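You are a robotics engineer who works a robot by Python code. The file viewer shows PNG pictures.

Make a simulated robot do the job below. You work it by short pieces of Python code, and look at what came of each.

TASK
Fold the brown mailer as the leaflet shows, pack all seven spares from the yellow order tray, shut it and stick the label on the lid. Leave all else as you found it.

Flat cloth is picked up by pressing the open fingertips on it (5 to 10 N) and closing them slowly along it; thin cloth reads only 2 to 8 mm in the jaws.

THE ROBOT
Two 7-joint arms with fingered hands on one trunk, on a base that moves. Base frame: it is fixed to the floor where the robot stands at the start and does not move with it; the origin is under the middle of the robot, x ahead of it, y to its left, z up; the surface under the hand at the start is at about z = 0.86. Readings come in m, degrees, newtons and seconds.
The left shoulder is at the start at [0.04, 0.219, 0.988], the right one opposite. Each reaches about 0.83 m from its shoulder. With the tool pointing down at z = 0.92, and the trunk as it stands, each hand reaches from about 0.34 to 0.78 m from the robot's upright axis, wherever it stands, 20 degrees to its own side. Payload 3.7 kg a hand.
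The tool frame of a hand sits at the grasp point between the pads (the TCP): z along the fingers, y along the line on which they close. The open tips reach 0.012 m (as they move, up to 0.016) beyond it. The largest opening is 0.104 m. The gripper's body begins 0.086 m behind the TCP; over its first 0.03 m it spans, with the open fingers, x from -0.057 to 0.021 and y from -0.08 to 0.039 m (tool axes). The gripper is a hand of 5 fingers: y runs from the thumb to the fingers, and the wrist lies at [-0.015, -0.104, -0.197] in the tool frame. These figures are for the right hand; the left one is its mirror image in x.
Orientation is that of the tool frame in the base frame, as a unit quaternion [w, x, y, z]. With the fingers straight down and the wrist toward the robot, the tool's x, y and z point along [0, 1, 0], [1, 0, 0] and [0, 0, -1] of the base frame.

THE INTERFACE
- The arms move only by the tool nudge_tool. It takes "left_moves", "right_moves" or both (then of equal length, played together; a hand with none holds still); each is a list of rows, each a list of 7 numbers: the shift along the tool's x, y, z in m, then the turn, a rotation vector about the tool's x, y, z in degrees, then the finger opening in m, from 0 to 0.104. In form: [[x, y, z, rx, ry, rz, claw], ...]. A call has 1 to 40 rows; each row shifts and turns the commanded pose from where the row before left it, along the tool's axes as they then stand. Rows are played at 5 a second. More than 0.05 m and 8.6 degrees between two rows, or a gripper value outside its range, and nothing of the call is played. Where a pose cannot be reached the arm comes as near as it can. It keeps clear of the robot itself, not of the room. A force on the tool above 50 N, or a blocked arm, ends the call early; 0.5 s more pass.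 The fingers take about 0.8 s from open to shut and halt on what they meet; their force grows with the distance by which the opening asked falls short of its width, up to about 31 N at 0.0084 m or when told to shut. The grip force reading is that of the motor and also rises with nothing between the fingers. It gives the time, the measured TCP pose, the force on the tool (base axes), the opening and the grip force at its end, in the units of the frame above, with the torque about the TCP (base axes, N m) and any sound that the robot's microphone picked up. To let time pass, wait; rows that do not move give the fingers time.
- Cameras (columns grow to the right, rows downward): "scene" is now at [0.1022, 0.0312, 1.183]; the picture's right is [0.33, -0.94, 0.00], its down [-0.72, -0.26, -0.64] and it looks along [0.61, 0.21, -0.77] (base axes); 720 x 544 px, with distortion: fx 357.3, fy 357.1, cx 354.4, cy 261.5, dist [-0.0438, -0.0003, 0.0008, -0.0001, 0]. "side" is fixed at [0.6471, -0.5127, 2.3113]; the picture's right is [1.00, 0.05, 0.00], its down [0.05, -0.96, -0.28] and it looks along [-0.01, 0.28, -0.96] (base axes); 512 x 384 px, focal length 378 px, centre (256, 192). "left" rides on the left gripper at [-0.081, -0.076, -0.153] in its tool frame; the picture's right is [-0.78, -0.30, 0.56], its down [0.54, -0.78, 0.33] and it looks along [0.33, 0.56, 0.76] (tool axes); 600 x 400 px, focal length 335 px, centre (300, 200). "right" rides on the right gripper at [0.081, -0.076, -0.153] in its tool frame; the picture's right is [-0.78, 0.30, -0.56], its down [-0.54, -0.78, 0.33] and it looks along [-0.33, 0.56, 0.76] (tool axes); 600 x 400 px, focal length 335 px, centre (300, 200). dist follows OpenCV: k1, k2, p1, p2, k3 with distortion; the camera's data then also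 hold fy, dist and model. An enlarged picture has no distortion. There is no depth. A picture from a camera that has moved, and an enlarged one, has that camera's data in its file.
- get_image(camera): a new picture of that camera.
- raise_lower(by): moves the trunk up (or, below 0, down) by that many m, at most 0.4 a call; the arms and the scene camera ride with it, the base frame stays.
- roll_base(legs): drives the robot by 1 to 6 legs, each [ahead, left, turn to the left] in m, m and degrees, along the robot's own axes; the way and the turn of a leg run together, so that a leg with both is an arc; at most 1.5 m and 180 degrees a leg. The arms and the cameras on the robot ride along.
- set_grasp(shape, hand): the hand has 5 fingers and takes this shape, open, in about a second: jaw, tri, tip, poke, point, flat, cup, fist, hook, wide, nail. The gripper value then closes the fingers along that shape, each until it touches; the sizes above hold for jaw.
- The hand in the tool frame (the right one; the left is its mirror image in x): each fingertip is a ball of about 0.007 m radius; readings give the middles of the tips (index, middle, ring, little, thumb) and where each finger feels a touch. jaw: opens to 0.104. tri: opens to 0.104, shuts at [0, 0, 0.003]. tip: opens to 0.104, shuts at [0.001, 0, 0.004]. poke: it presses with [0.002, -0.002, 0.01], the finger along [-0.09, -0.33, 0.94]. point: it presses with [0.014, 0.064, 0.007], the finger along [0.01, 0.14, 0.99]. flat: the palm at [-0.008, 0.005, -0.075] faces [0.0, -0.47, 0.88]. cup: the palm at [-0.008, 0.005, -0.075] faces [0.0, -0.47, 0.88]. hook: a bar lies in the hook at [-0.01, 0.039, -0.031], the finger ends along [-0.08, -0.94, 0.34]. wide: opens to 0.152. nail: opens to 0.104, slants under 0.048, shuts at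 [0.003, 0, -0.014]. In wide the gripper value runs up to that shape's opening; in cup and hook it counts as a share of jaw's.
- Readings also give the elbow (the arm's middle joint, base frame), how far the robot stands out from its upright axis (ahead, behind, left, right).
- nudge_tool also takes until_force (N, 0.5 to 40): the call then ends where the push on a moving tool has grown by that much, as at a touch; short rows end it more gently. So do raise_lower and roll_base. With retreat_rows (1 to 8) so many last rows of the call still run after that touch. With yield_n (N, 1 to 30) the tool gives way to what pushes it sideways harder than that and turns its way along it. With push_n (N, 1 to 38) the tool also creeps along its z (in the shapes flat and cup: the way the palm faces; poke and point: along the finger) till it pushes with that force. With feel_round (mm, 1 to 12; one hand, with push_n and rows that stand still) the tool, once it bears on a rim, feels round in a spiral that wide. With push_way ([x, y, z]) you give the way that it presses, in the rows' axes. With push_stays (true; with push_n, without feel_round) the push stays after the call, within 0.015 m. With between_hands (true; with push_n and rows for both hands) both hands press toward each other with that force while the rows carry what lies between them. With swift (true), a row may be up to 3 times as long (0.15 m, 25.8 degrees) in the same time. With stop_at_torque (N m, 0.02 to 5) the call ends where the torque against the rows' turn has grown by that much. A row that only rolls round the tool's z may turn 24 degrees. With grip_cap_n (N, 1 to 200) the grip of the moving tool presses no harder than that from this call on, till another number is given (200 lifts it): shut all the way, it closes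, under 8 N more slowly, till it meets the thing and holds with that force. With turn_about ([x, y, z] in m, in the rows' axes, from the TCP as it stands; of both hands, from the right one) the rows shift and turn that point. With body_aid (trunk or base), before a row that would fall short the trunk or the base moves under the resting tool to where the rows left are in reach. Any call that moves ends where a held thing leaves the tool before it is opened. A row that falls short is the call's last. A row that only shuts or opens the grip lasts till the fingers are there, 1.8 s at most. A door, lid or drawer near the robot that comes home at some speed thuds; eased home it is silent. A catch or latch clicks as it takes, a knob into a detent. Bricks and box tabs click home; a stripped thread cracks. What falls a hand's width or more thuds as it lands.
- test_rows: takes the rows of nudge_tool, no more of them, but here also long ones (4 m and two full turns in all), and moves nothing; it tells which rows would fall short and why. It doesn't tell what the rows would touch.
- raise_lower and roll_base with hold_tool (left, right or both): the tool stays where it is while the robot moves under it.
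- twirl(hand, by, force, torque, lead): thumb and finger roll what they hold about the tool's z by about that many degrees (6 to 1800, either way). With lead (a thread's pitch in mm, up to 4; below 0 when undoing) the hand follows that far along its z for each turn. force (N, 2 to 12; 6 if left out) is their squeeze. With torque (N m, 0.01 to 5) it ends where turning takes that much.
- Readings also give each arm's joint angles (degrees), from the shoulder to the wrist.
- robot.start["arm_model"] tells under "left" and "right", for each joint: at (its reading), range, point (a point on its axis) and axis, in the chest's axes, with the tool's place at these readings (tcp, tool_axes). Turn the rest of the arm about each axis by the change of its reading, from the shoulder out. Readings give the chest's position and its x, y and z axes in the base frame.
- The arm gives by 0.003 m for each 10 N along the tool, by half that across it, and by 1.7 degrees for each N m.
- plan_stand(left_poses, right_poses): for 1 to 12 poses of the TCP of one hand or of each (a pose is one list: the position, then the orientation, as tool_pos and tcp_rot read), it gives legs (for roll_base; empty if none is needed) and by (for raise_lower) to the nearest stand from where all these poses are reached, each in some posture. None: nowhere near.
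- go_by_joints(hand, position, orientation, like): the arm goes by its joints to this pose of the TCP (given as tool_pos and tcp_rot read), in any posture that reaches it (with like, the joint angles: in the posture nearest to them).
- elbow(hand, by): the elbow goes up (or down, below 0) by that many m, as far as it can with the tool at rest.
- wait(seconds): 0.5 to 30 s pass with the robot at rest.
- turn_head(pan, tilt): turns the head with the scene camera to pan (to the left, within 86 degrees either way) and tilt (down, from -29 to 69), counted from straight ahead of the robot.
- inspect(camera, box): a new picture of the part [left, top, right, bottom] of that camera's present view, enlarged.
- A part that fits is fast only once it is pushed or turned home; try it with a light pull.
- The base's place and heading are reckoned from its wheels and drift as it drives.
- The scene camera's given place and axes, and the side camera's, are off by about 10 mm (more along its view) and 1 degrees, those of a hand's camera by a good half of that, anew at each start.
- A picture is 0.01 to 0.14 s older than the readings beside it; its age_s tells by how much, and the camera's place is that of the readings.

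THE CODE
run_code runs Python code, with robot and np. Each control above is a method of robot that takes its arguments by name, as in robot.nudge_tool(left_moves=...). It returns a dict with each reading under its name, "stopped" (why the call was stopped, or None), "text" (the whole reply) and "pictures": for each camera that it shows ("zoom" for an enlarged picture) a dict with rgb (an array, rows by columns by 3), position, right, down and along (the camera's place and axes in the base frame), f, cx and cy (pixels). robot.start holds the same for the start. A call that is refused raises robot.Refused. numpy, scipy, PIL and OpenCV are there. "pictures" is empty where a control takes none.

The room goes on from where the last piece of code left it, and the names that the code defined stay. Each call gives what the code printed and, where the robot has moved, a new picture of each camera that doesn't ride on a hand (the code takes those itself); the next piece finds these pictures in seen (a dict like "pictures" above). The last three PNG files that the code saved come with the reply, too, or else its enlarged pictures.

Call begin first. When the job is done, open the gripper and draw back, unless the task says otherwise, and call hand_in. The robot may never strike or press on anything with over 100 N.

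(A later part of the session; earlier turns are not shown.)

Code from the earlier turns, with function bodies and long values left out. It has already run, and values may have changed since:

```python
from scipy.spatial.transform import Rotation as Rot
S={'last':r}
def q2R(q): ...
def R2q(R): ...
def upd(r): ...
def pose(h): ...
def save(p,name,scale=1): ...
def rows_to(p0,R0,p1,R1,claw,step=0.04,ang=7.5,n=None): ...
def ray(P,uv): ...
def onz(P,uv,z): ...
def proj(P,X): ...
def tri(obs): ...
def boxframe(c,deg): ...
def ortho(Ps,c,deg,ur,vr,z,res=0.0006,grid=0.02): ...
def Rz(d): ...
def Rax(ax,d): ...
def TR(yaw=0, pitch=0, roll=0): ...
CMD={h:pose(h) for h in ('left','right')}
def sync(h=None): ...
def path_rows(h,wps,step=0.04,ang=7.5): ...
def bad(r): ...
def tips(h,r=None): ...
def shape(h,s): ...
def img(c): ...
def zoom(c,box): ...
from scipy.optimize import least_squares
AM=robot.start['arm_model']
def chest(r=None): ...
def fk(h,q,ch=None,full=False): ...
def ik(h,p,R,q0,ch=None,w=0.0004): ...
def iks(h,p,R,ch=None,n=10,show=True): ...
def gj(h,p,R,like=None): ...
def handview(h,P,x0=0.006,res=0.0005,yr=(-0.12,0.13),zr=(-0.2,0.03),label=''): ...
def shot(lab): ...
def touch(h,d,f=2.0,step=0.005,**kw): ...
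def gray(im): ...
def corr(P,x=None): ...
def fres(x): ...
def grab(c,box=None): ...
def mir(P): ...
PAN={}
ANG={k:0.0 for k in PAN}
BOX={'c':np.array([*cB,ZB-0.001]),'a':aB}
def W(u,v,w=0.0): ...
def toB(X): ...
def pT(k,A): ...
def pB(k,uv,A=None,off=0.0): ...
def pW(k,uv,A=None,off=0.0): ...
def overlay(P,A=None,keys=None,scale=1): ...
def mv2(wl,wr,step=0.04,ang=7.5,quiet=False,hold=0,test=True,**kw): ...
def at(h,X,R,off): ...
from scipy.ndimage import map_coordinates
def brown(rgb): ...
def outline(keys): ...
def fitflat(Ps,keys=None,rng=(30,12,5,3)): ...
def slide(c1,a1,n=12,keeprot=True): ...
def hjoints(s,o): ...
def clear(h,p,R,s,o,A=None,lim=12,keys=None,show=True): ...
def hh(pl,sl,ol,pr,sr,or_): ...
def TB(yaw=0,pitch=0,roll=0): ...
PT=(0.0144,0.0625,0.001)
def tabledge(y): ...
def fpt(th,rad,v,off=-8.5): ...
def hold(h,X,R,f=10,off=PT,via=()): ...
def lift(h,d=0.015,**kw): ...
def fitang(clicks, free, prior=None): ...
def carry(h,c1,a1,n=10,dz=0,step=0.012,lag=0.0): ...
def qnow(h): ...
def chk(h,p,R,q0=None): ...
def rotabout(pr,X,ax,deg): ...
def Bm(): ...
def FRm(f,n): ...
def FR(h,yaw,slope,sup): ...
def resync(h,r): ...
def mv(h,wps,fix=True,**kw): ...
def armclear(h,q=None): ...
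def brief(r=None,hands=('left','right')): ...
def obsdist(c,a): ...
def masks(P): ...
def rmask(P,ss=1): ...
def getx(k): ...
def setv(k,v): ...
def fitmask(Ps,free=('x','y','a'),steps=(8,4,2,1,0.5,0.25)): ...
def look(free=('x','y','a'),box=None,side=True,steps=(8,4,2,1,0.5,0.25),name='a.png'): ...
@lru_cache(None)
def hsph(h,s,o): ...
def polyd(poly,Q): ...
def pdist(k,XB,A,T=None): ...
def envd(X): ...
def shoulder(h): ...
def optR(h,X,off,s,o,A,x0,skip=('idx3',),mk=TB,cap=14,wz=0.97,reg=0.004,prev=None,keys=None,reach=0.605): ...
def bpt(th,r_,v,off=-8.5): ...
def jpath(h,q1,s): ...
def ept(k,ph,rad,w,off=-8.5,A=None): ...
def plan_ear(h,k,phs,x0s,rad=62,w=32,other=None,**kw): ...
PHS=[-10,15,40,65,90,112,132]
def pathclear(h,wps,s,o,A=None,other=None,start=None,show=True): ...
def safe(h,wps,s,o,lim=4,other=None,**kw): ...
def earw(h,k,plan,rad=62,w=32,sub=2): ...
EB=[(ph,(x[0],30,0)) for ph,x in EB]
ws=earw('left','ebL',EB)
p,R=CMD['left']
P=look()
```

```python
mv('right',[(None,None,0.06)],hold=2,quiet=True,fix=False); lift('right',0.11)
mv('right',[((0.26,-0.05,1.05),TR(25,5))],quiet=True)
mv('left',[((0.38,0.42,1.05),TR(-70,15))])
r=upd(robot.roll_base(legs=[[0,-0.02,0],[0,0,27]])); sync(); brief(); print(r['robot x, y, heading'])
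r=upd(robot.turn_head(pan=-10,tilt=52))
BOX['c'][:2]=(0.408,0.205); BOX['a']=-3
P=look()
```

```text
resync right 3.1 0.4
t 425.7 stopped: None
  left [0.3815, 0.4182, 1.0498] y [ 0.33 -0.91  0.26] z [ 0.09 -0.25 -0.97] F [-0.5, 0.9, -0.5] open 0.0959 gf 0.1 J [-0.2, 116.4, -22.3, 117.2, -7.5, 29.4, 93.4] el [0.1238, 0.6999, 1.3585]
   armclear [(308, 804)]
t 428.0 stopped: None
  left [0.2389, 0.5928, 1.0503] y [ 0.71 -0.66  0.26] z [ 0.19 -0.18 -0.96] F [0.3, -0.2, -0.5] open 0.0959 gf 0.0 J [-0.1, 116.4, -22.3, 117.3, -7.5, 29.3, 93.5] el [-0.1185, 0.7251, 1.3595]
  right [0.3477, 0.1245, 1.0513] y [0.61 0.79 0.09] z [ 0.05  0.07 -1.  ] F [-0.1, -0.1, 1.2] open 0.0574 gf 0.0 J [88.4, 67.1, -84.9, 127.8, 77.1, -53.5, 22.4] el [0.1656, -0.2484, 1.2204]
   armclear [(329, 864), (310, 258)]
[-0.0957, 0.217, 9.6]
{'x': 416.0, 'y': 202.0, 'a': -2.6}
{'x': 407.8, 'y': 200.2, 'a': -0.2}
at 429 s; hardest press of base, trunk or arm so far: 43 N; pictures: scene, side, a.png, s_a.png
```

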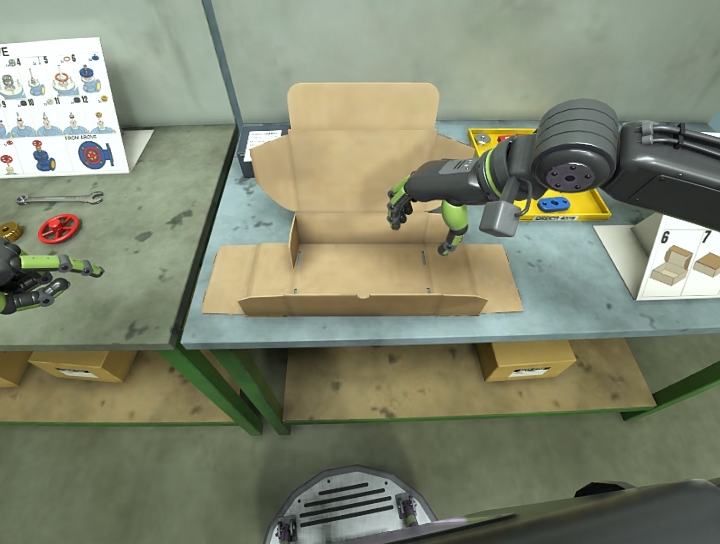

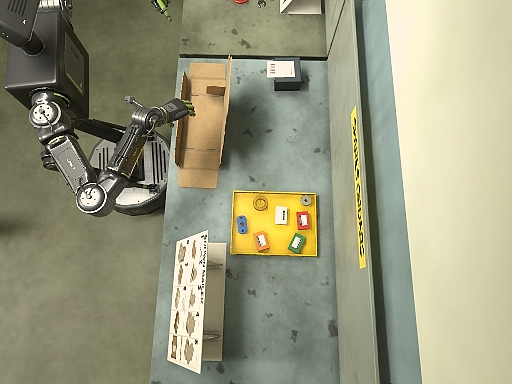

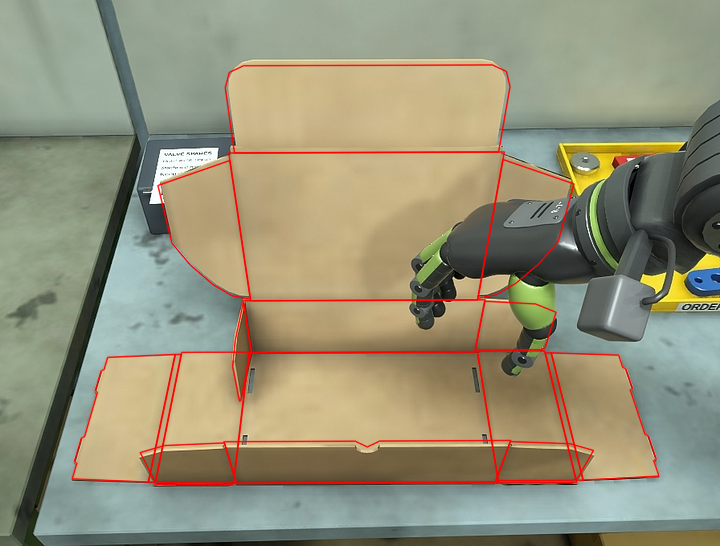

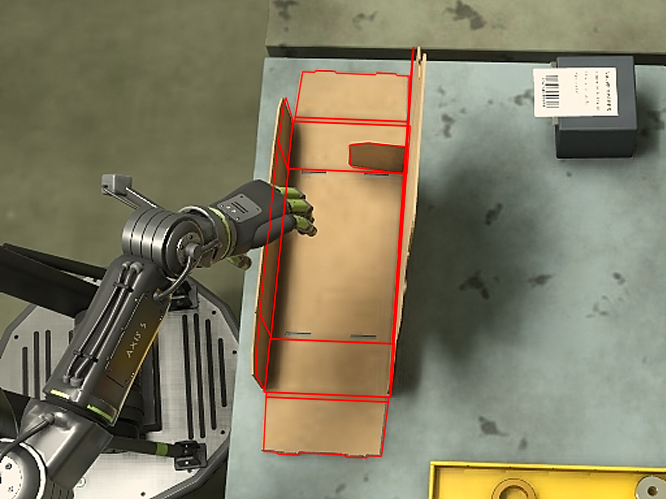

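```python
SIDEF=['sideL','sideR','inL','inR']
fitflat([P],SIDEF,(6,3,2))
ST={'R':np.eye(3),'t':np.zeros(3)}
_corr=corr
def corr(P,x=None):
    Q=_corr(P,x)
    if Q['cam']=='side':
        Q['position']=ST['R']@Q['position']+ST['t']
        for k in ('right','down','along'): Q[k]=ST['R']@Q[k]
    return Q
def regside(Ps,keys=SIDEF):
    c,a=BOX['c'].copy(),BOX['a']; fitflat([Ps],keys,(8,4,2)); Rr=Rz(a-BOX['a']); t=c-Rr@BOX['c']
    ST['R']=Rr@ST['R']; ST['t']=Rr@ST['t']+t; BOX['c']=c;BOX['a']=a; print('side reg',ST['t'],np.degrees(np.arctan2(ST['R'][1,0],ST['R'][0,0])))
regside(S['Ps']); Ps=corr(S['Ps'])
fitmask([P,Ps],('back','lid','tuck','front'),(2,1,0.5))
save(overlay(P),'a.png'); save(overlay(Ps,scale=1.5),'b.png')
_envd=envd
def envd(X):
    a=np.array([0.345,0.861]);b=np.array([0.47,1.11]); t=np.clip((X[:,[0,2]]-a)@(b-a)/((b-a)@(b-a)),0,1); e=np.linalg.norm(X[:,[0,2]]-(a+t[:,None]*(b-a)),axis=1)
    return np.minimum(_envd(X),np.hypot(e,np.maximum(0,X[:,1]+0.308))*1000)
holdR=(W(-89,-10,12),TB(0))
EFL=plan_ear('left','efL',PHS,[(-40,30,0),(-45,30,0),(-55,30,0),(-65,30,0),(-78,30,0),(-88,30,0),(-95,30,0)],other=(holdR,'jaw',0.055),reg=0.02)
EBR=plan_ear('right','ebR',PHS,[(110,25,0),(110,25,0),(110,25,0),(105,25,0),(100,25,0),(90,25,0),(85,25,0)],reg=0.02,rad=66)
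```

```text
box [0.4066 0.2002 0.8627] -0.15 n 56 med 0.25 bias 0.42
Traceback (most recent call last):
  File "code85", line 15, in <module>
    regside(S['Ps']); Ps=corr(S['Ps'])
    ~~~~~~~^^^^^^^^^
  File "code85", line 13, in regside
    c,a=BOX['c'].copy(),BOX['a']; fitflat([Ps],keys,(8,4,2)); Rr=Rz(a-BOX['a']); t=c-Rr@BOX['c']
                                  ~~~~~~~^^^^^^^^^^^^^^^^^^^
  File "code27", line 37, in fitflat
    s=least_squares(f,[*(BOX['c'][:2]*1000),BOX['a'],0],loss='cauchy',f_scale=max(1,rg/6))
  File "code27", line 36, in f
    R=Rz(x[2])[:2,:2]; return (((X*1000-x[:2])@R-Q)*N).sum(1)-x[3]
                                 ~~~~~~^~~~~~
ValueError: operands could not be broadcast together with shapes (0,) (2,)
at 429 s; hardest press of base, trunk or arm so far: 43 N; pictures: none, as the robot has not moved
```

```python
def fitflat(Ps,keys=None,rng=(30,12,5,3)):
    ol=outline(keys or list(PAN)); Bs=[brown(P['rgb']) for P in Ps]
    for rg in rng:
        data=[]; ts=np.arange(-rg,rg+.01,0.5)
        for P,Bi in zip(Ps,Bs):
            th={'side':0.09}.get(P.get('cam'),0.05)
            for k,q,n in ol:
                X=pW(k,q+ts[:,None]*n); uv=proj(P,X); H,Wd=Bi.shape
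                if uv.min()<8 or uv[:,0].max()>Wd-9 or uv[:,1].max()>H-9: continue
                v=map_coordinates(Bi,uv[:,::-1].T,order=1)
                idx=np.where((v[:-1]>th)&(v[1:]<=th))[0]
                if len(idx)!=1: continue
                j=idx[0]; o=proj(P,pW(k,q+(ts[j]+5)*n))[0]; col=P['rgb'][int(np.clip(o[1],0,H-1)),int(np.clip(o[0],0,Wd-1))].astype(int)
                if col[2]<80 or col[2]<col[0]-12: continue
                data.append((pB(k,q)[0,:2],n,X[j,:2]*.5+X[j+1,:2]*.5))
        if len(data)<8: print('too few edges'); return
        Q=np.array([d[0] for d in data]);N=np.array([d[1] for d in data]);X=np.array([d[2] for d in data]); x0=np.array([*(BOX['c'][:2]*1000),BOX['a'],0.5])
        def f(x):
            R=Rz(x[2])[:2,:2]; return np.r_[(((X*1000-x[:2])@R-Q)*N).sum(1)-x[3],(x-x0)*[.02,.02,.05,2]]
        s=least_squares(f,x0,loss='cauchy',f_scale=max(1,rg/6))
        BOX['c'][:2]=s.x[:2]/1000; BOX['a']=s.x[2]
    print('box',BOX['c'],round(BOX['a'],2),'n',len(data),'med',np.median(np.abs(s.fun)).round(2),'bias',s.x[3].round(2))
fitflat([P],SIDEF,(6,3,2))
regside(S['Ps']); Ps=corr(S['Ps'])
fitmask([P,Ps],('back','lid','tuck','front'),(2,1,0.5))
save(overlay(P),'a.png'); save(overlay(Ps,scale=1.5),'b.png')
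_envd=envd
def envd(X):
    a=np.array([0.345,0.861]);b=np.array([0.47,1.11]); t=np.clip((X[:,[0,2]]-a)@(b-a)/((b-a)@(b-a)),0,1); e=np.linalg.norm(X[:,[0,2]]-(a+t[:,None]*(b-a)),axis=1)
    return np.minimum(_envd(X),np.hypot(e,np.maximum(0,X[:,1]+0.308))*1000)
holdR=(W(-89,-10,12),TB(0))
EFL=plan_ear('left','efL',PHS,[(-40,30,0),(-45,30,0),(-55,30,0),(-65,30,0),(-78,30,0),(-88,30,0),(-95,30,0)],other=(holdR,'jaw',0.055),reg=0.02)
EBR=plan_ear('right','ebR',PHS,[(110,25,0),(110,25,0),(110,25,0),(105,25,0),(100,25,0),(90,25,0),(85,25,0)],reg=0.02,rad=66)
```

```text
too few edges
too few edges
side reg [0. 0. 0.] 0.0
{'back': 88.0, 'lid': 3.5, 'tuck': 0.5, 'front': 47.7}
-10 [-40.  24.  -1.] clear 9 env th2 wrist [0.178 0.611 0.988] L 0.395
    hands (np.str_('palm'), np.str_('cam'), 153)
15 [-41.  30.   0.] clear 6 efL idx2 wrist [0.189 0.621 0.978] L 0.413
    hands (np.str_('palm'), np.str_('cam'), 154)
40 [-48.  31.   0.] clear 8 efL idx2 wrist [0.232 0.631 0.994] L 0.439
    hands (np.str_('palm'), np.str_('cam'), 149)
65 [-57.  31.  -0.] clear 10 efL idx2 wrist [0.278 0.63  1.008] L 0.467
    hands (np.str_('palm'), np.str_('cam'), 140)
90 [-67.  30.   0.] clear 11 efL idx2 wrist [0.327 0.62  1.016] L 0.498
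    hands (np.str_('idx3'), np.str_('palm'), 121)
112 [-77.  30.   0.] clear 11 efL idx2 wrist [0.369 0.603 1.016] L 0.528
    hands (np.str_('idx3'), np.str_('palm'), 98)
132 [-86.  30.   0.] clear 10 efL idx2 wrist [0.398 0.584 1.011] L 0.550
    hands (np.str_('idx3'), np.str_('idx1'), 80)
-10 [ 92.  14. -14.] clear 8 ebR idx2 wrist [ 0.54  -0.158  1.049] L 0.607
15 [ 97.  14. -12.] clear 3 ebR idx2 wrist [ 0.538 -0.161  1.047] L 0.606
40 [101.  18.  -9.] clear 8 ebR idx2 wrist [ 0.535 -0.157  1.036] L 0.606
65 [102.  21.  -5.] clear 11 ebR idx2 wrist [ 0.535 -0.14   1.024] L 0.605
90 [101.  23.  -2.] clear 11 ebR idx2 wrist [ 0.53  -0.116  1.016] L 0.598
112 [95. 26. -1.] clear 9 dustR palm wrist [ 0.513 -0.102  1.001] L 0.585
132 [87. 32.  0.] clear 9 ebR idx2 wrist [ 0.497 -0.094  0.975] L 0.579
at 429 s; hardest press of base, trunk or arm so far: 43 N; pictures: a.png, b.png
```

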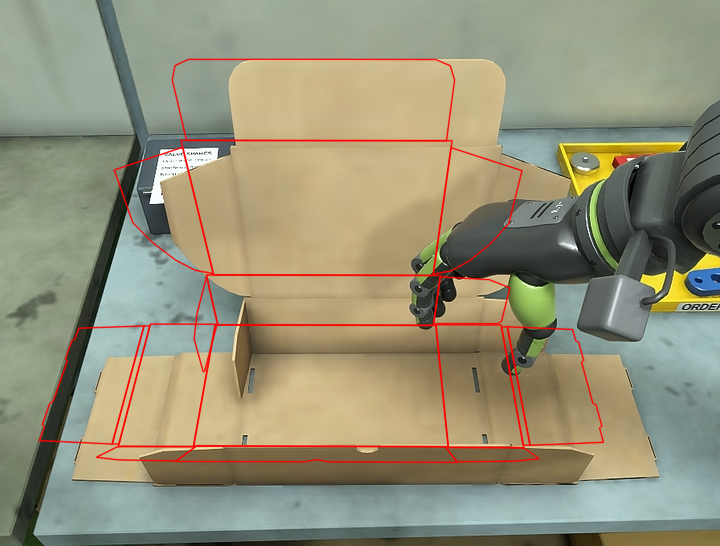

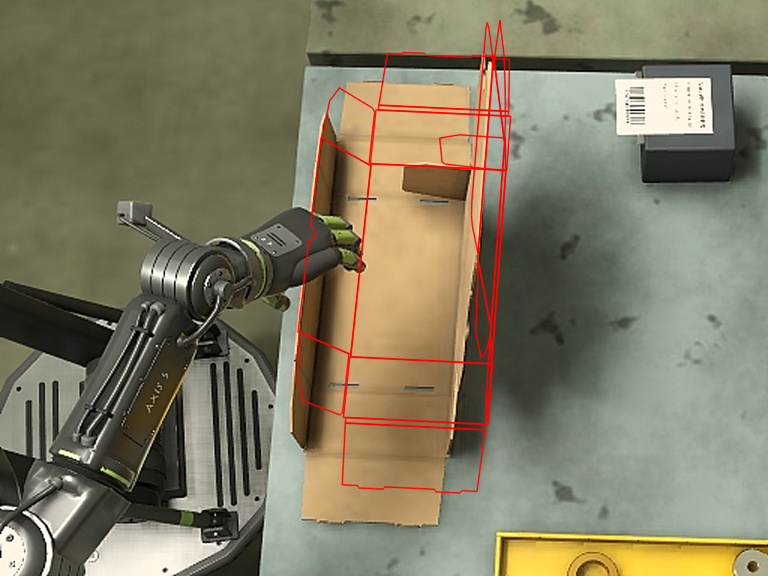

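```python
BOX['c'][:2]=(0.4066,0.2002);BOX['a']=-0.15; ANG.update(back=85,lid=-1,tuck=0,front=89.7)
fitflat([P],SIDEF,(6,3,2))
regside(corr(S['Ps'])); Ps=corr(S['Ps'])
fitmask([P,Ps],('back','lid','tuck'),(2,1,0.5))
save(overlay(P),'a.png'); save(overlay(Ps,scale=1.5),'b.png')
holdR=(W(-89,-10,12),TB(0))
EFL=plan_ear('left','efL',PHS,[(-40,30,0),(-45,30,0),(-55,30,0),(-65,30,0),(-78,30,0),(-88,30,0),(-95,30,0)],other=(holdR,'jaw',0.055),reg=0.02)
EBR=plan_ear('right','ebR',PHS,[(110,25,0),(110,25,0),(110,25,0),(105,25,0),(100,25,0),(90,25,0),(85,25,0)],reg=0.02,rad=66)
```

```text
box [0.4066 0.2001 0.8627] -0.16 n 64 med 0.25 bias 0.51
box [0.4054 0.2015 0.8627] -0.18 n 62 med 0.5 bias 0.22
side reg [ 0.0013 -0.0015  0.    ] 0.018966362030496203
{'back': 83.0, 'lid': -3.0, 'tuck': 2.0}
-10 [-40.  30.   0.] clear 19 efL idx2 wrist [0.136 0.568 0.983] L 0.354
    hands (np.str_('palm'), np.str_('cam'), 149)
15 [-42.  30.  -0.] clear 10 efL idx2 wrist [0.171 0.578 0.982] L 0.381
    hands (np.str_('palm'), np.str_('cam'), 159)
40 [-49.  30.   0.] clear 11 efL idx2 wrist [0.217 0.584 0.983] L 0.415
    hands (np.str_('palm'), np.str_('cam'), 165)
65 [-57.  30.   1.] clear 11 efL idx2 wrist [0.264 0.582 0.983] L 0.451
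    hands (np.str_('idx3'), np.str_('idx1'), 152)
90 [-67.  30.   0.] clear 11 efL idx2 wrist [0.316 0.573 0.984] L 0.489
    hands (np.str_('idx3'), np.str_('idx1'), 129)
112 [-77.  30.   0.] clear 10 efL idx2 wrist [0.358 0.558 0.982] L 0.521
    hands (np.str_('idx3'), np.str_('idx1'), 106)
132 [-83.  31.   3.] clear 8 ebL ring1 wrist [0.366 0.541 0.978] L 0.526
    hands (np.str_('idx3'), np.str_('idx1'), 84)
-10 [ 96.  14. -12.] clear 8 ebR idx2 wrist [ 0.524 -0.203  1.046] L 0.606
15 [100.  15.  -9.] clear 4 ebR idx2 wrist [ 0.523 -0.205  1.046] L 0.606
40 [103.  19.  -6.] clear 8 ebR idx2 wrist [ 0.52  -0.199  1.034] L 0.605
65 [104.  22.  -3.] clear 11 ebR idx2 wrist [ 0.513 -0.182  1.023] L 0.597
90 [102.  24.  -2.] clear 11 ebR idx2 wrist [ 0.502 -0.16   1.018] L 0.582
112 [95. 26. -2.] clear 9 dustR palm wrist [ 0.472 -0.147  1.007] L 0.556
132 [85. 28. -5.] clear 9 dustR palm wrist [ 0.434 -0.132  1.   ] L 0.522
at 429 s; hardest press of base, trunk or arm so far: 43 N; pictures: a.png, b.png
```

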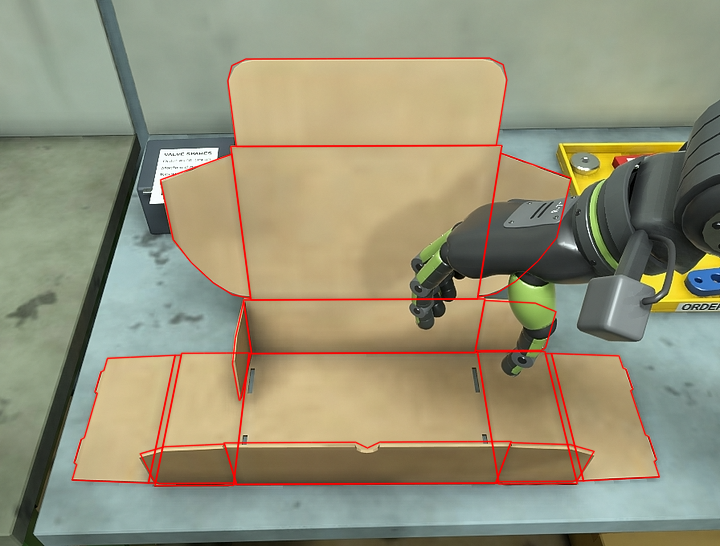

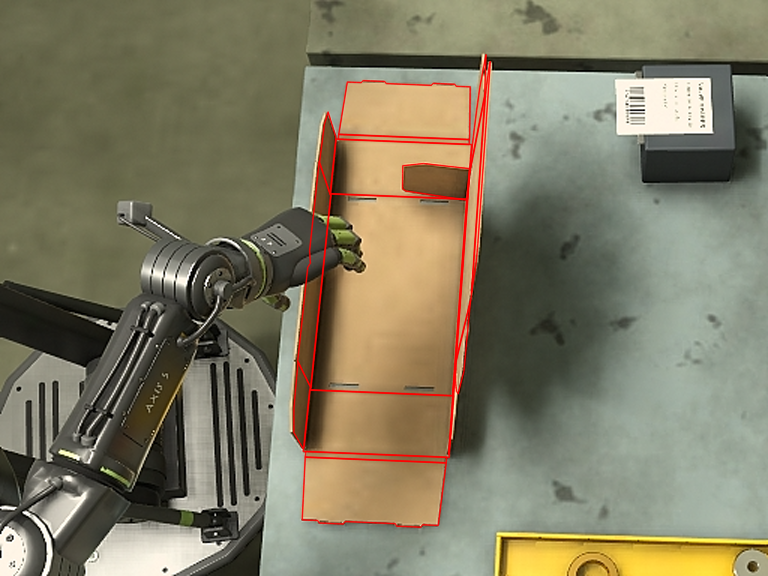

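```python
SEEDS=[[80,45,-75,100,80,-65,10],[80,45,-75,100,-100,65,-150],[45,60,-55,80,-35,70,80],[45,60,-55,80,130,-70,-80],[20,50,-50,110,60,40,-40],[20,50,-70,110,-100,-50,120]]
def postures(h,wps,seeds=SEEDS):
    out=[]
    for s0 in [qnow(h)]+seeds:
        q=np.array(s0,float); ms=[];qs=[]; ok=True
        for w in wps:
            q,e,m=ik(h,np.array(w[0]),w[1],q); qs.append(q); ms.append(m)
            if e>0.02: ok=False;break
        if ok and all(np.abs(qs[0]-o[0][0]).max()>25 for o in out): out.append((qs,min(ms)))
    for i,(qs,m) in enumerate(out): print(i,'margin %.0f'%m,'arm',np.min([armclear(h,q) for q in qs],axis=0),qs[0].round(0),'->',qs[-1].round(0))
    return [o[0][0] for o in out]
def straddle(h,v,f=14,u=-89):
    mv(h,[(W(u,v,125),TB(0),0.055),(W(u,v,26),TB(0),0.055)],quiet=True)
    rows,end,cl=path_rows(h,[(CMD[h][0]+[0,0,-0.025],None)],0.005)
    r=upd(robot.nudge_tool(**{h+'_moves':rows},until_force=3)); sync(h)
    r=mv(h,[CMD[h]],hold=6,push_n=f,push_stays=True,quiet=True,test=False); print(h,'hold',r[h+'_contact_force'],toB(tips(h))[1]); return r
straddle('right',-10)
EFL=[(ph,(x[0],28,0)) for ph,x in EFL]
ws=earw('left','efL',EFL); pre=(ws[0][0]+[-0.02,0.03,0.13],ws[0][1])
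qs=postures('left',[pre]+ws[::3])
rows,_,_=path_rows('left',[pre]+ws); print(len(rows),robot.test_rows(left_moves=rows[:40])['text'])
```

```text
resync right 3.0 0.1
right hold [-3.3, -0.4, 14.8] [-51.7151 -18.7123   8.2004]
0 margin 11 arm [ 80 795] [ 20.  86. -43. 133.  84. -12. -13.] -> [ 40.  24. -39.  67. 104. -73. -82.]
1 margin 11 arm [ 84 795] [-11.  60.   3. 133. -99.  40. 159.] -> [ 55.  33. -73.  67. -47.  57.  89.]
20 every row is in reach
left fingertips at the last pose, as now bent (base frame): [[0.374, 0.296, 0.896], [0.388, 0.387, 0.915], [0.402, 0.393, 0.917], [0.414, 0.397, 0.921], [0.367, 0.336, 0.905]]
at 436 s; hardest press of base, trunk or arm so far: 43 N; pictures: scene, side
```

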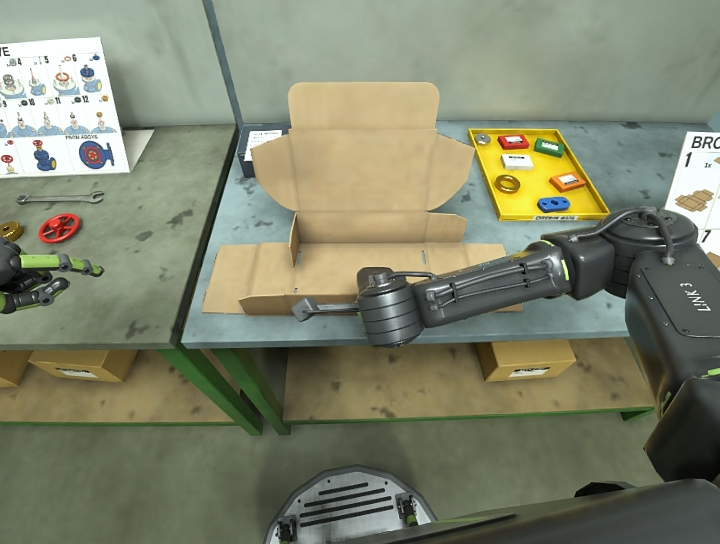

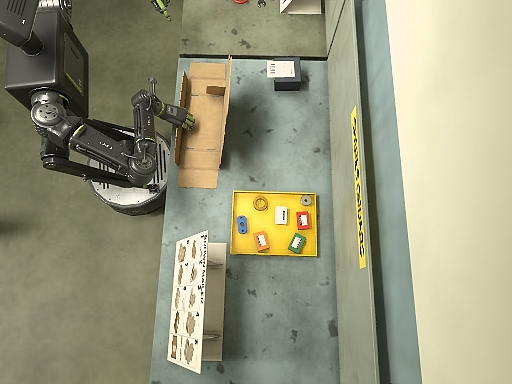

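```python
safe('left',[pre,ws[0]],'point',0,other=(pose('right'),'jaw',0.055),step=0.03)
mv('left',ws[1:],step=0.012,hold=2)
ANG['efL']=132; print(toB(tips('left'))[0])
mv('left',ws[::-1][1:8],step=0.015,hold=2,quiet=True)
p,R=CMD['left']; mv('left',[(p+[0,0.05,0.03],R)],quiet=True)
ANG['efL']=87; P=look(None,side=True,box=[190,190,400,350])
```

```text
path [(96, 'efL', 'idx3'), (11, 'efL', 'idx3')]
t 439.4 stopped: None
  left [0.2682, 0.4355, 0.867] y [ 0.67 -0.57  0.47] z [ 0.36 -0.3  -0.88] F [-0.4, 0.8, 0.8] open 0.0959 gf 0.1 J [1.4, 59.3, -33.3, 118.2, -107.0, 17.8, 152.3] el [-0.1111, 0.7056, 1.052]
  > right_touch: [[0.0099, 0.0353, 0.0106], [-0.0099, 0.0344, 0.0101], -, -, -]
   armclear [(139, 857)]
t 444.6 stopped: None
  left [0.3806, 0.3532, 0.8673] y [ 0.11 -0.87  0.48] z [ 0.05 -0.47 -0.88] F [0.3, 1.0, 0.6] open 0.0959 gf 0.0 J [41.8, 27.1, -45.4, 68.2, -70.2, 69.0, 97.8] el [0.0897, 0.6018, 1.0165]
  > left_touch: [[-0.0186, 0.0677, 0.0045], -, -, -, -]
  > right_touch: [[0.0091, 0.0372, 0.0118], [-0.0083, 0.0339, 0.0111], -, -, -]
   armclear [(84, 796)]
[-34.2515  96.9532  33.8021]
resync left 3.5 0.3
at 450 s; hardest press of base, trunk or arm so far: 43 N; pictures: scene, side, a.png, s_a.png
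```

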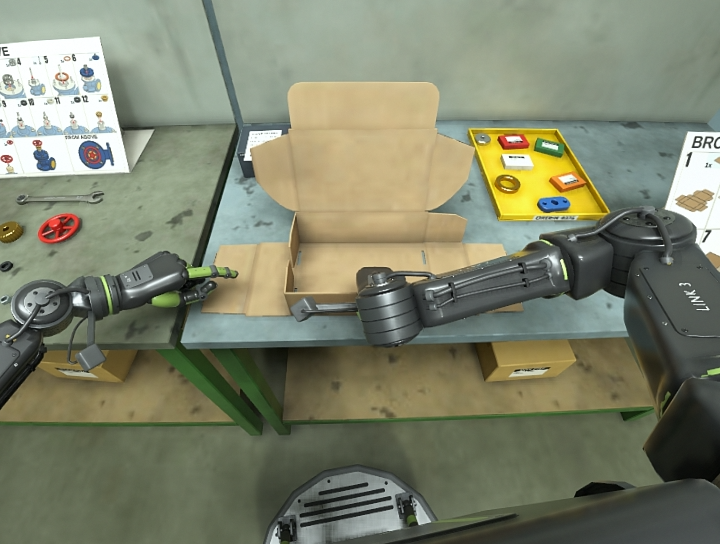

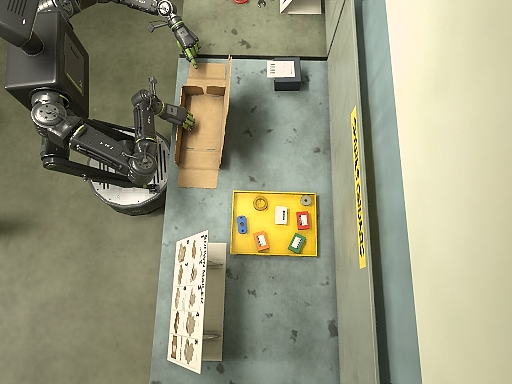

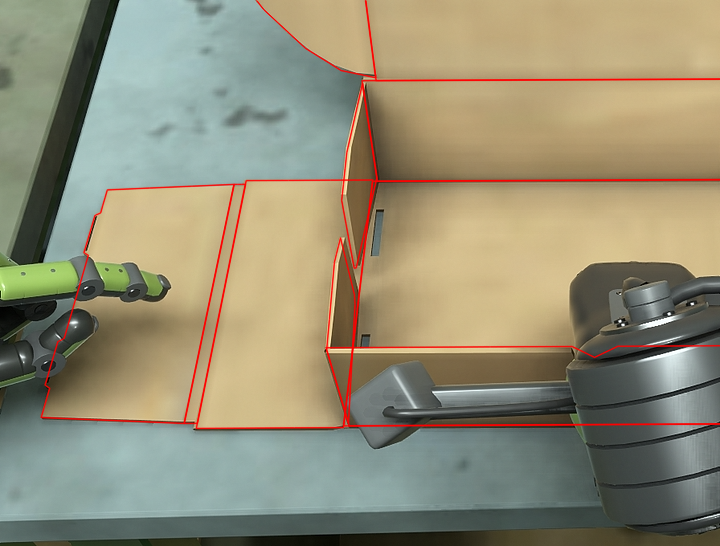

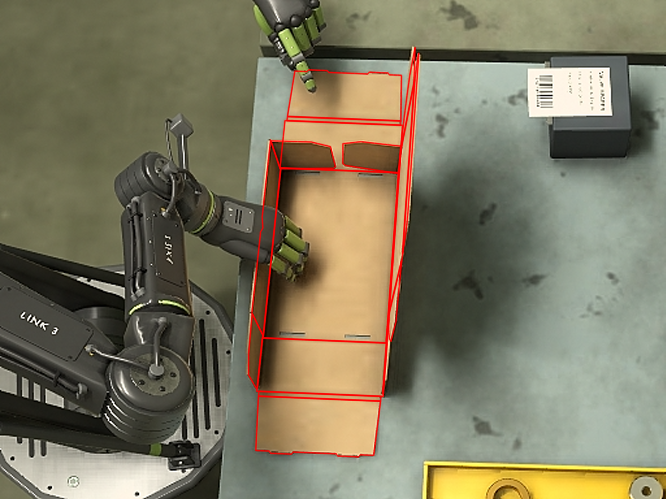

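```python
lift('right',0.12,fix=False)
mv('right',[((0.33,-0.08,1.03),TR(50,15))],quiet=True)
shape('right','point')
lift('left',0.12); shape('left','jaw')
tgt=((0.33,0.36,1.08),TR(-15,0))
q=chk('left',*tgt,np.array([80,45,-75,110,60,-75,50.])); 
if jpath('left',q,('jaw',0.104))>20: gj('left',*tgt,q)
straddle('left',20)
EBR=[(-10,(96,14,-12)),(15,(100,15,-9)),(40,(103,19,-6)),(65,(104,22,-3)),(90,(102,24,-2)),(112,(95,26,-2)),(132,(85,28,-5))]
ws=earw('right','ebR',EBR,rad=66)
pre=[at('right',W(60,-265,130),TB(85,14,-10),PT),at('right',W(115,-255,60),TB(94,14,-12),PT),at('right',W(115,-215,35),TB(96,14,-12),PT)]
qs=postures('right',pre+ws[::3])
pathclear('right',pre+ws[:1],'point',0)
rows,_,_=path_rows('right',pre+ws); print(len(rows),robot.test_rows(right_moves=rows[:40])['text'])
```

```text
resync right 6.5 1.1
resync right 4.0 0.3
left [ 97.  42. -87. 123.  67. -73.  60.] err 0.000 margin 21 elbow [0.12  0.672 1.257] wrist [0.233 0.402 1.277]
joint path: env 119 arm 233 box 62
t 462.9 stopped: None
  left [0.3304, 0.3606, 1.0789] y [ 0.97 -0.26 -0.  ] z [-0.  0. -1.] F [0.7, 0.1, -0.3] open 0.0966 gf 0.0 J [93.9, 41.8, -83.6, 122.8, 65.8, -76.0, 59.6] el [0.1225, 0.6746, 1.2423]
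   armclear [(349, 715)]
left hold [-2.2, 2.2, 12.4] [-54.5593  31.6155   7.0072]
path [(13, 'env', 'wrist'), (-6, 'env', 'wrist'), (18, 'env', 'mid2'), (8, 'ebR', 'idx2')]
23 right hand would fall short: row 8 (row 8: the arm is stretched; short by 0.014 m and 1.0 degrees; another posture of the arm reaches the last pose; with body_aid the robot looks for a place from which the rows are in reach)
right fingertips at the last pose, as now bent (base frame): [[0.44, 0.108, 0.899], [0.451, 0.018, 0.92], [0.465, 0.011, 0.924], [0.477, 0.008, 0.928], [0.43, 0.069, 0.908]]
at 469 s; hardest press of base, trunk or arm so far: 43 N; pictures: scene, side
```

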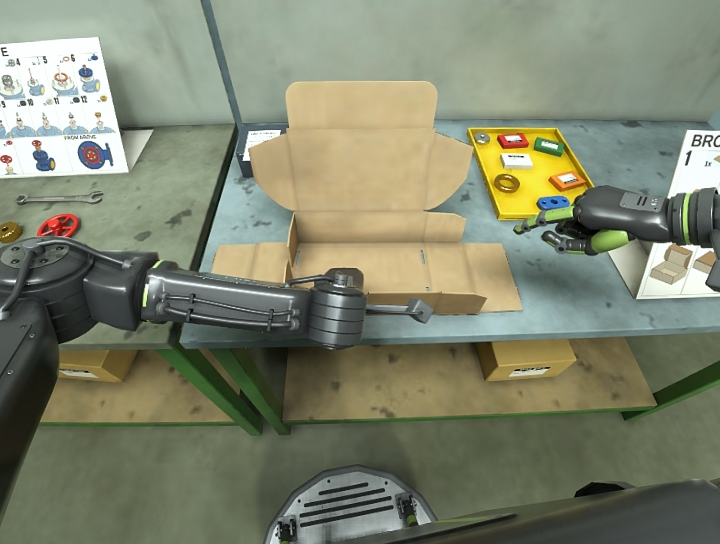

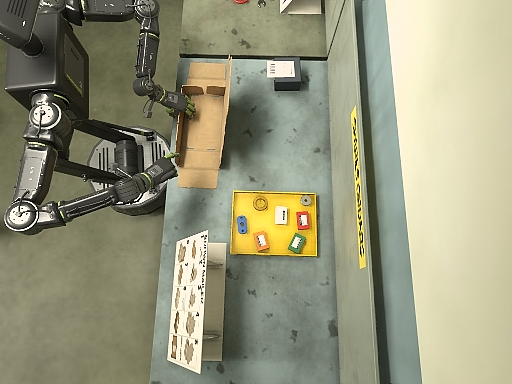

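```python
P=look(None,side=False); fitflat([P],SIDEF,(6,3,2))
EFR=[(ph,(-x[0],28,0)) for ph,x in EFL]; EFR[0]=(-10,(45,28,0)); EFR[1]=(15,(47,28,0)); EFR[2]=(40,(52,28,0))
ws=earw('right','efR',EFR); pre=(ws[0][0]+[-0.0,-0.02,0.11],ws[0][1])
qs=postures('right',[pre]+ws[::3])
for ph,w in zip((15,65,112,132),(ws[2],ws[6],ws[10],ws[12])): clear('right',*w,'point',0,{**ANG,'efR':ph},lim=14); print(hh(pose('left'),'jaw',0.055,w,'point',0))
rows,_,_=path_rows('right',[pre]+ws); print(len(rows),robot.test_rows(right_moves=rows[:40])['text'])
```

```text
box [0.4065 0.1998 0.8627] -0.13 n 47 med 0.25 bias 0.52
0 margin 13 arm [ 84 109] [ 26. 114. -74. 131.  57.  24.  13.] -> [ 38.  64. -62.  86. -36.  49.  83.]
{'efR': (np.str_('idx3'), 0.5)}
(np.str_('cam'), np.str_('palm'), 170)
{'efR': (np.str_('idx3'), 0.5)}
(np.str_('idx1'), np.str_('idx3'), 163)
{'efR': (np.str_('idx3'), 0.5)}
(np.str_('idx1'), np.str_('idx3'), 117)
{'efR': (np.str_('idx3'), 0.5)}
(np.str_('idx1'), np.str_('idx3'), 95)
18 right hand would fall short: row 6, 8, 9, 10, 11, 12, 13, 14, 15, 16, 17, 18 (row 6: joint 3, 5 at its end (1 is at the shoulder); short by 0.032 m and 0.0 degrees; another posture of the arm reaches the last pose; with body_aid the robot looks for a place from which the rows are in reach)
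right fingertips at the last pose, as now bent (base frame): [[0.372, 0.105, 0.893], [0.386, 0.015, 0.912], [0.4, 0.008, 0.915], [0.412, 0.005, 0.919], [0.363, 0.066, 0.903]]
at 469 s; hardest press of base, trunk or arm so far: 43 N; pictures: scene, side, a.png
```

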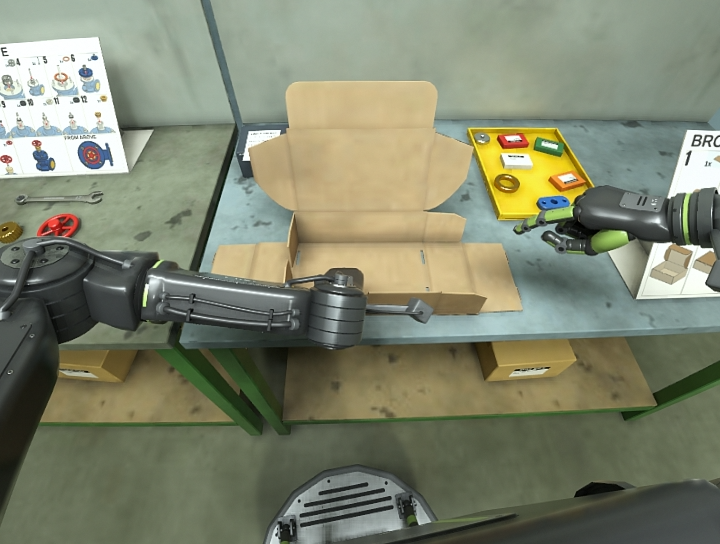

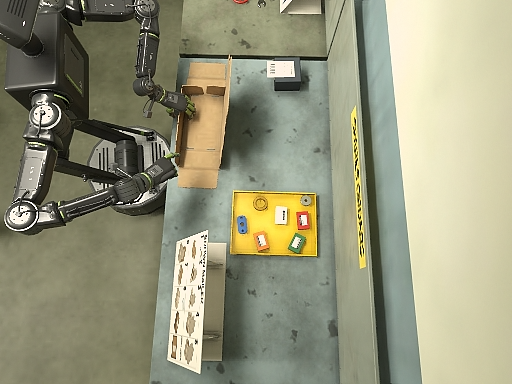

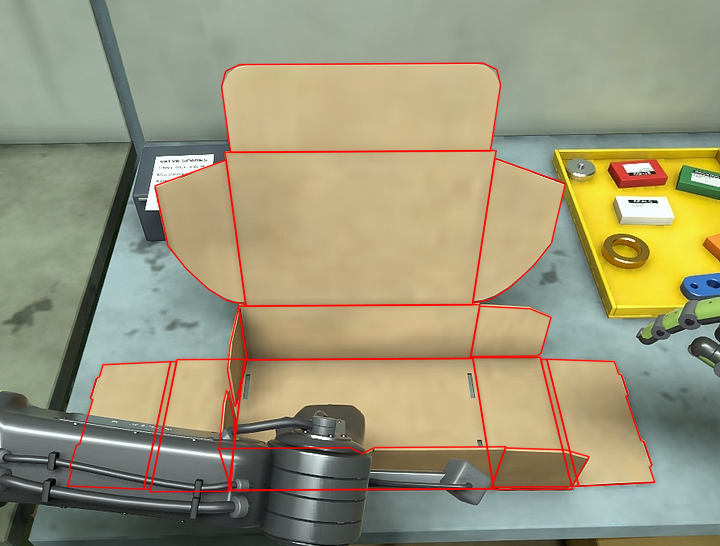

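```python
pre=(ws[0][0]+[-0.0,-0.01,0.075],ws[0][1])
def ikfix(h,p,R,q0,j,val,wt=0.02):
    rg=np.array(AM[h]['range'])
    def f(q):
        pp,RR=fk(h,q); return np.r_[(pp-p)*10,Rot.from_matrix(RR.T@R).as_rotvec()*2,wt*0.05*(q[j]-val)]
    s=least_squares(f,np.clip(q0,rg[:,0]+.5,rg[:,1]-.5),bounds=(rg[:,0],rg[:,1]),max_nfev=80,x_scale=50); return s.x,np.linalg.norm(s.fun[:6])
for j2 in (50,65,78):
    for s0 in ([0,60,-33,118,-107,18,152],[0,60,-33,118,73,-18,-28],[0,60,-33,118,20,18,30]):
        q,e=ikfix('right',*pre,np.array(s0,float),1,j2); print(q.round(0),round(e,3),fk('right',q,None,True)[2][3].round(2))
print(qnow('right'))
```

```text
[-56.  50.  38. 129. -75.  32. 127.] 0.0 [-0.13 -0.27  1.1 ]
[-56.  50.  38. 129. 105. -32. -53.] 0.0 [-0.13 -0.27  1.1 ]
[ 42. 107. -90. 129.  56.  19.   9.] 0.001 [-0.02 -0.31  1.27]
[-66.  57.  41. 129. -64.  23. 119.] 0.0 [-0.11 -0.29  1.14]
[-66.  57.  41. 129. 116. -23. -61.] 0.0 [-0.11 -0.29  1.14]
[ 42. 107. -90. 129.  56.  19.   9.] 0.001 [-0.02 -0.31  1.27]
[-66.  57.  41. 129. -64.  23. 119.] 0.001 [-0.11 -0.29  1.14]
[-66.  57.  41. 129. 116. -23. -61.] 0.001 [-0.11 -0.29  1.14]
[ 42. 107. -90. 129.  56.  19.   9.] 0.001 [-0.02 -0.31  1.27]
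[ 85.9 104.3 -92.3 120.2 119.  -39.5 -41.1]
at 469 s; hardest press of base, trunk or arm so far: 43 N; pictures: none, as the robot has not moved
```

```python
EFR=plan_ear('right','efR',PHS,[(68,24,0),(68,24,0),(68,24,0),(70,24,0),(74,25,0),(78,26,0),(84,28,0)],other=(pose('left'),'jaw',0.055),reg=0.03,rad=66)
ws=earw('right','efR',EFR,rad=66); pre=(ws[0][0]+[-0.0,-0.0,0.085],ws[0][1])
qs=postures('right',[pre]+ws[::3])
rows,_,_=path_rows('right',[pre]+ws); print(len(rows),robot.test_rows(right_moves=rows[:40])['text'])
```

```text
-10 [68. 24.  0.] clear 15 efR idx2 wrist [ 0.241 -0.219  1.008] L 0.402
    hands (np.str_('cam'), np.str_('idx3'), 171)
15 [66. 25. -2.] clear 7 efR idx2 wrist [ 0.254 -0.218  1.007] L 0.411
    hands (np.str_('cam'), np.str_('idx1'), 183)
40 [67. 24. -1.] clear 10 efR idx2 wrist [ 0.291 -0.21   1.008] L 0.431
    hands (np.str_('idx1'), np.str_('idx3'), 184)
65 [69. 24. -1.] clear 11 efR idx2 wrist [ 0.318 -0.192  1.007] L 0.443
    hands (np.str_('idx1'), np.str_('idx3'), 165)
90 [72. 25.  0.] clear 11 efR idx2 wrist [ 0.342 -0.169  1.006] L 0.453
    hands (np.str_('idx1'), np.str_('idx3'), 141)
112 [75. 25.  0.] clear 10 efR idx2 wrist [ 0.354 -0.147  1.003] L 0.457
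    hands (np.str_('idx1'), np.str_('idx3'), 116)
132 [81. 27.  1.] clear 8 efR idx2 wrist [ 0.371 -0.132  0.995] L 0.470
    hands (np.str_('idx1'), np.str_('idx3'), 93)
0 margin 30 arm [87 97] [ 18. 102. -55. 114.  -2.  35.  65.] -> [ 39.  64. -63.  87. -37.  47.  86.]
18 right hand would fall short: row 6, 7, 8, 9, 10, 11, 12, 13 (row 6: joint 3, 5 at its end (1 is at the shoulder); short by 0.017 m and 0.0 degrees; another posture of the arm reaches the last pose; with body_aid the robot looks for a place from which the rows are in reach)
right fingertips at the last pose, as now bent (base frame): [[0.375, 0.108, 0.893], [0.386, 0.017, 0.913], [0.4, 0.01, 0.916], [0.412, 0.007, 0.92], [0.365, 0.069, 0.904]]
at 469 s; hardest press of base, trunk or arm so far: 43 N; pictures: scene, side
```

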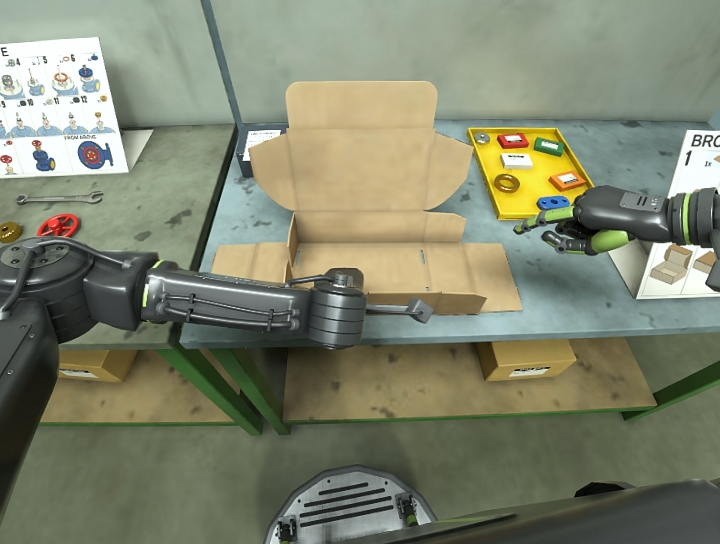

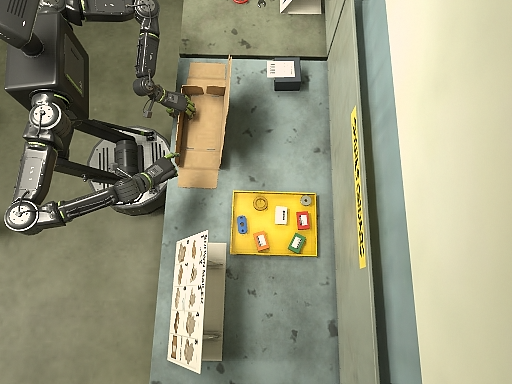

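```python
if jpath('right',qs[0],('point',0))>15: gj('right',*pre,qs[0])
safe('right',[ws[0]],'point',0,other=(pose('left'),'jaw',0.055),step=0.03)
mv('right',ws[1:],step=0.012,hold=2)
ANG['efR']=132; print(toB(tips('right'))[0])
mv('right',ws[::-1][1:8],step=0.015,hold=2,quiet=True)
p,R=CMD['right']; mv('right',[(p+[0,-0.02,0.07],R)],quiet=True)
ANG['efR']=87; P=look(None,side=True,box=[340,190,550,350])
```

```text
joint path: env 112 arm 168 box 42
t 472.9 stopped: None
  right [0.2927, -0.0507, 0.9547] y [0.35 0.84 0.41] z [ 0.16  0.38 -0.91] F [0.9, 0.3, 0.8] open 0.0957 gf 0.2 J [19.1, 101.9, -56.3, 113.8, -1.2, 34.8, 63.6] el [0.0258, -0.3034, 1.277]
  > left_touch: [[-0.0099, 0.0369, 0.0118], [0.0088, 0.0327, 0.0123], -, -, -]
   armclear [(186, 168)]
path [(12, 'efR', 'idx3')]
t 474.0 stopped: None
  right [0.2966, -0.0512, 0.8701] y [0.34 0.85 0.4 ] z [ 0.15  0.37 -0.92] F [0.0, 0.0, 0.4] open 0.0957 gf 0.0 J [15.2, 89.6, -58.7, 103.8, -4.9, 34.4, 57.9] el [0.0466, -0.3056, 1.2083]
  > left_touch: [[-0.0105, 0.0367, 0.0122], [0.0087, 0.0318, 0.0118], -, -, -]
   armclear [(103, 130)]
resync right 3.8 0.5
t 480.2 stopped: None
  right [0.3804, 0.0501, 0.867] y [0.14 0.88 0.46] z [ 0.06  0.45 -0.89] F [1.1, 0.1, -0.4] open 0.0957 gf 0.1 J [37.3, 64.7, -62.1, 87.5, -36.4, 46.4, 85.1] el [0.1247, -0.2556, 1.1091]
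  > left_touch: [-, [0.0091, 0.034, 0.0122], -, -, -]
  > right_touch: [[0.0175, 0.0679, 0.0047], -, -, -, -]
   armclear [(86, 122)]
[-30.6944 -93.4143  33.0239]
resync right 4.6 0.2
at 484 s; hardest press of base, trunk or arm so far: 43 N; pictures: scene, side, a.png, s_a.png
```

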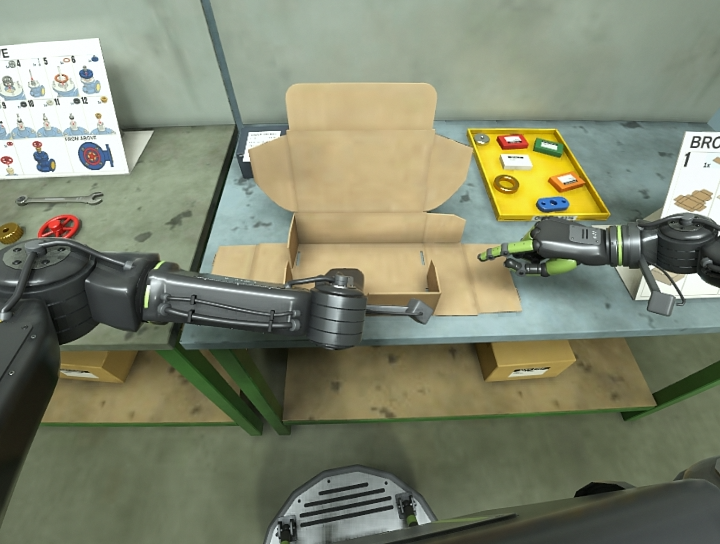

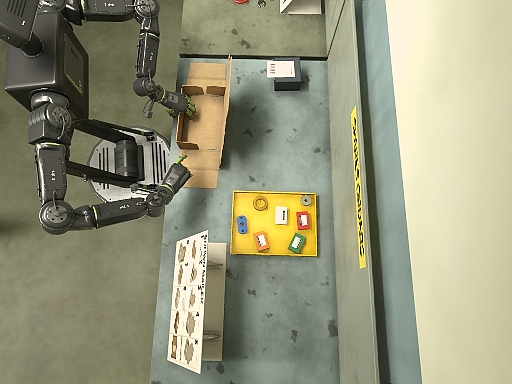

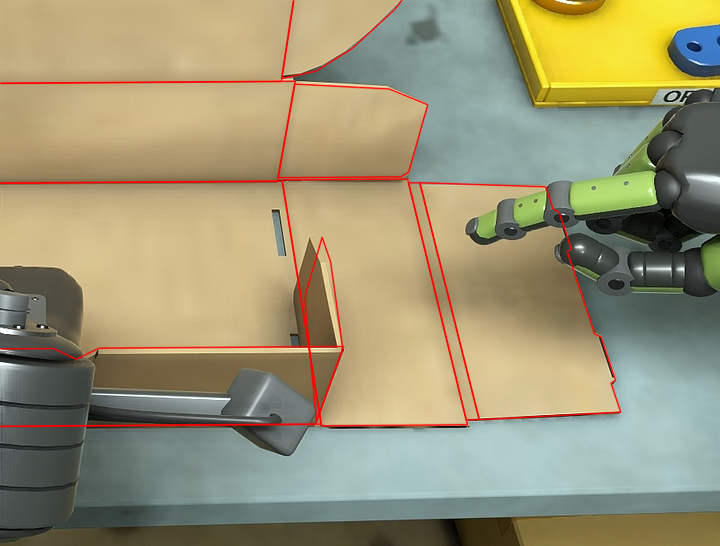

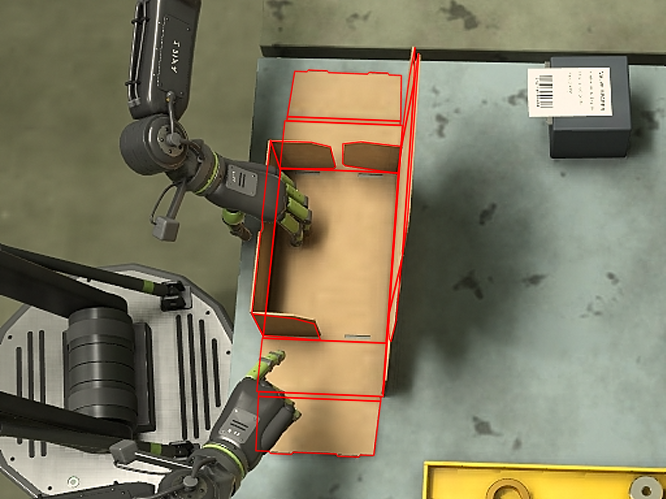

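```python
ANG['efR']=93.5; ANG['front']=89
p,R=CMD['right']; mv('right',[(p+[-0.0,-0.0,0.05],R)],quiet=True)
lift('left',0.03,fix=False); sync('left')
mv('left',[(W(-86,20,42),TB(0),0.055)],quiet=True)
r=mv('left',[(None,None,0.0)],hold=3,grip_cap_n=22,quiet=True,fix=False); sync('left')
print([obsdist(np.array([0.40,0.215]),a) for a in (0,-10,-20,-30)])
carry('left',(0.398,0.22),-28,n=10)
BOX['a']=-20
P=look()
```

```text
resync left 8.0 1.1
[{'disp': 174, 'tray': 78, 'leaf': 231}, {'disp': 144, 'tray': 126, 'leaf': 225}, {'disp': 100, 'tray': 165, 'leaf': 225}, {'disp': 60, 'tray': 200, 'leaf': 235}]
{'disp': 152, 'tray': 99, 'leaf': 215} {'disp': 137, 'tray': 128, 'leaf': 217} {'disp': 113, 'tray': 153, 'leaf': 221} {'disp': 90, 'tray': 174, 'leaf': 227} {'disp': 69, 'tray': 197, 'leaf': 237} t 493.1 stopped: None
  left [0.3327, 0.2781, 0.9042] y [ 0.89 -0.46 -0.  ] z [-0.01 -0.   -1.  ] F [0.2, 0.9, 0.4] open 0.0 gf 21.9 J [82.6, 27.5, -106.2, 112.7, 41.1, -54.9, 66.9] el [0.1716, 0.6134, 1.1858]
  > left_touch: [[-0.0088, 0.0022, 0.003], [0.0094, -0.0036, 0.0037], -, -, [-0.0008, -0.0028, 0.0024]]
   armclear [(196, 626)]
{'x': 411.0, 'y': 243.0, 'a': -10.4}
{'x': 411.0, 'y': 242.2, 'a': -10.6}
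at 493 s; hardest press of base, trunk or arm so far: 43 N; pictures: scene, side, a.png, s_a.png
```

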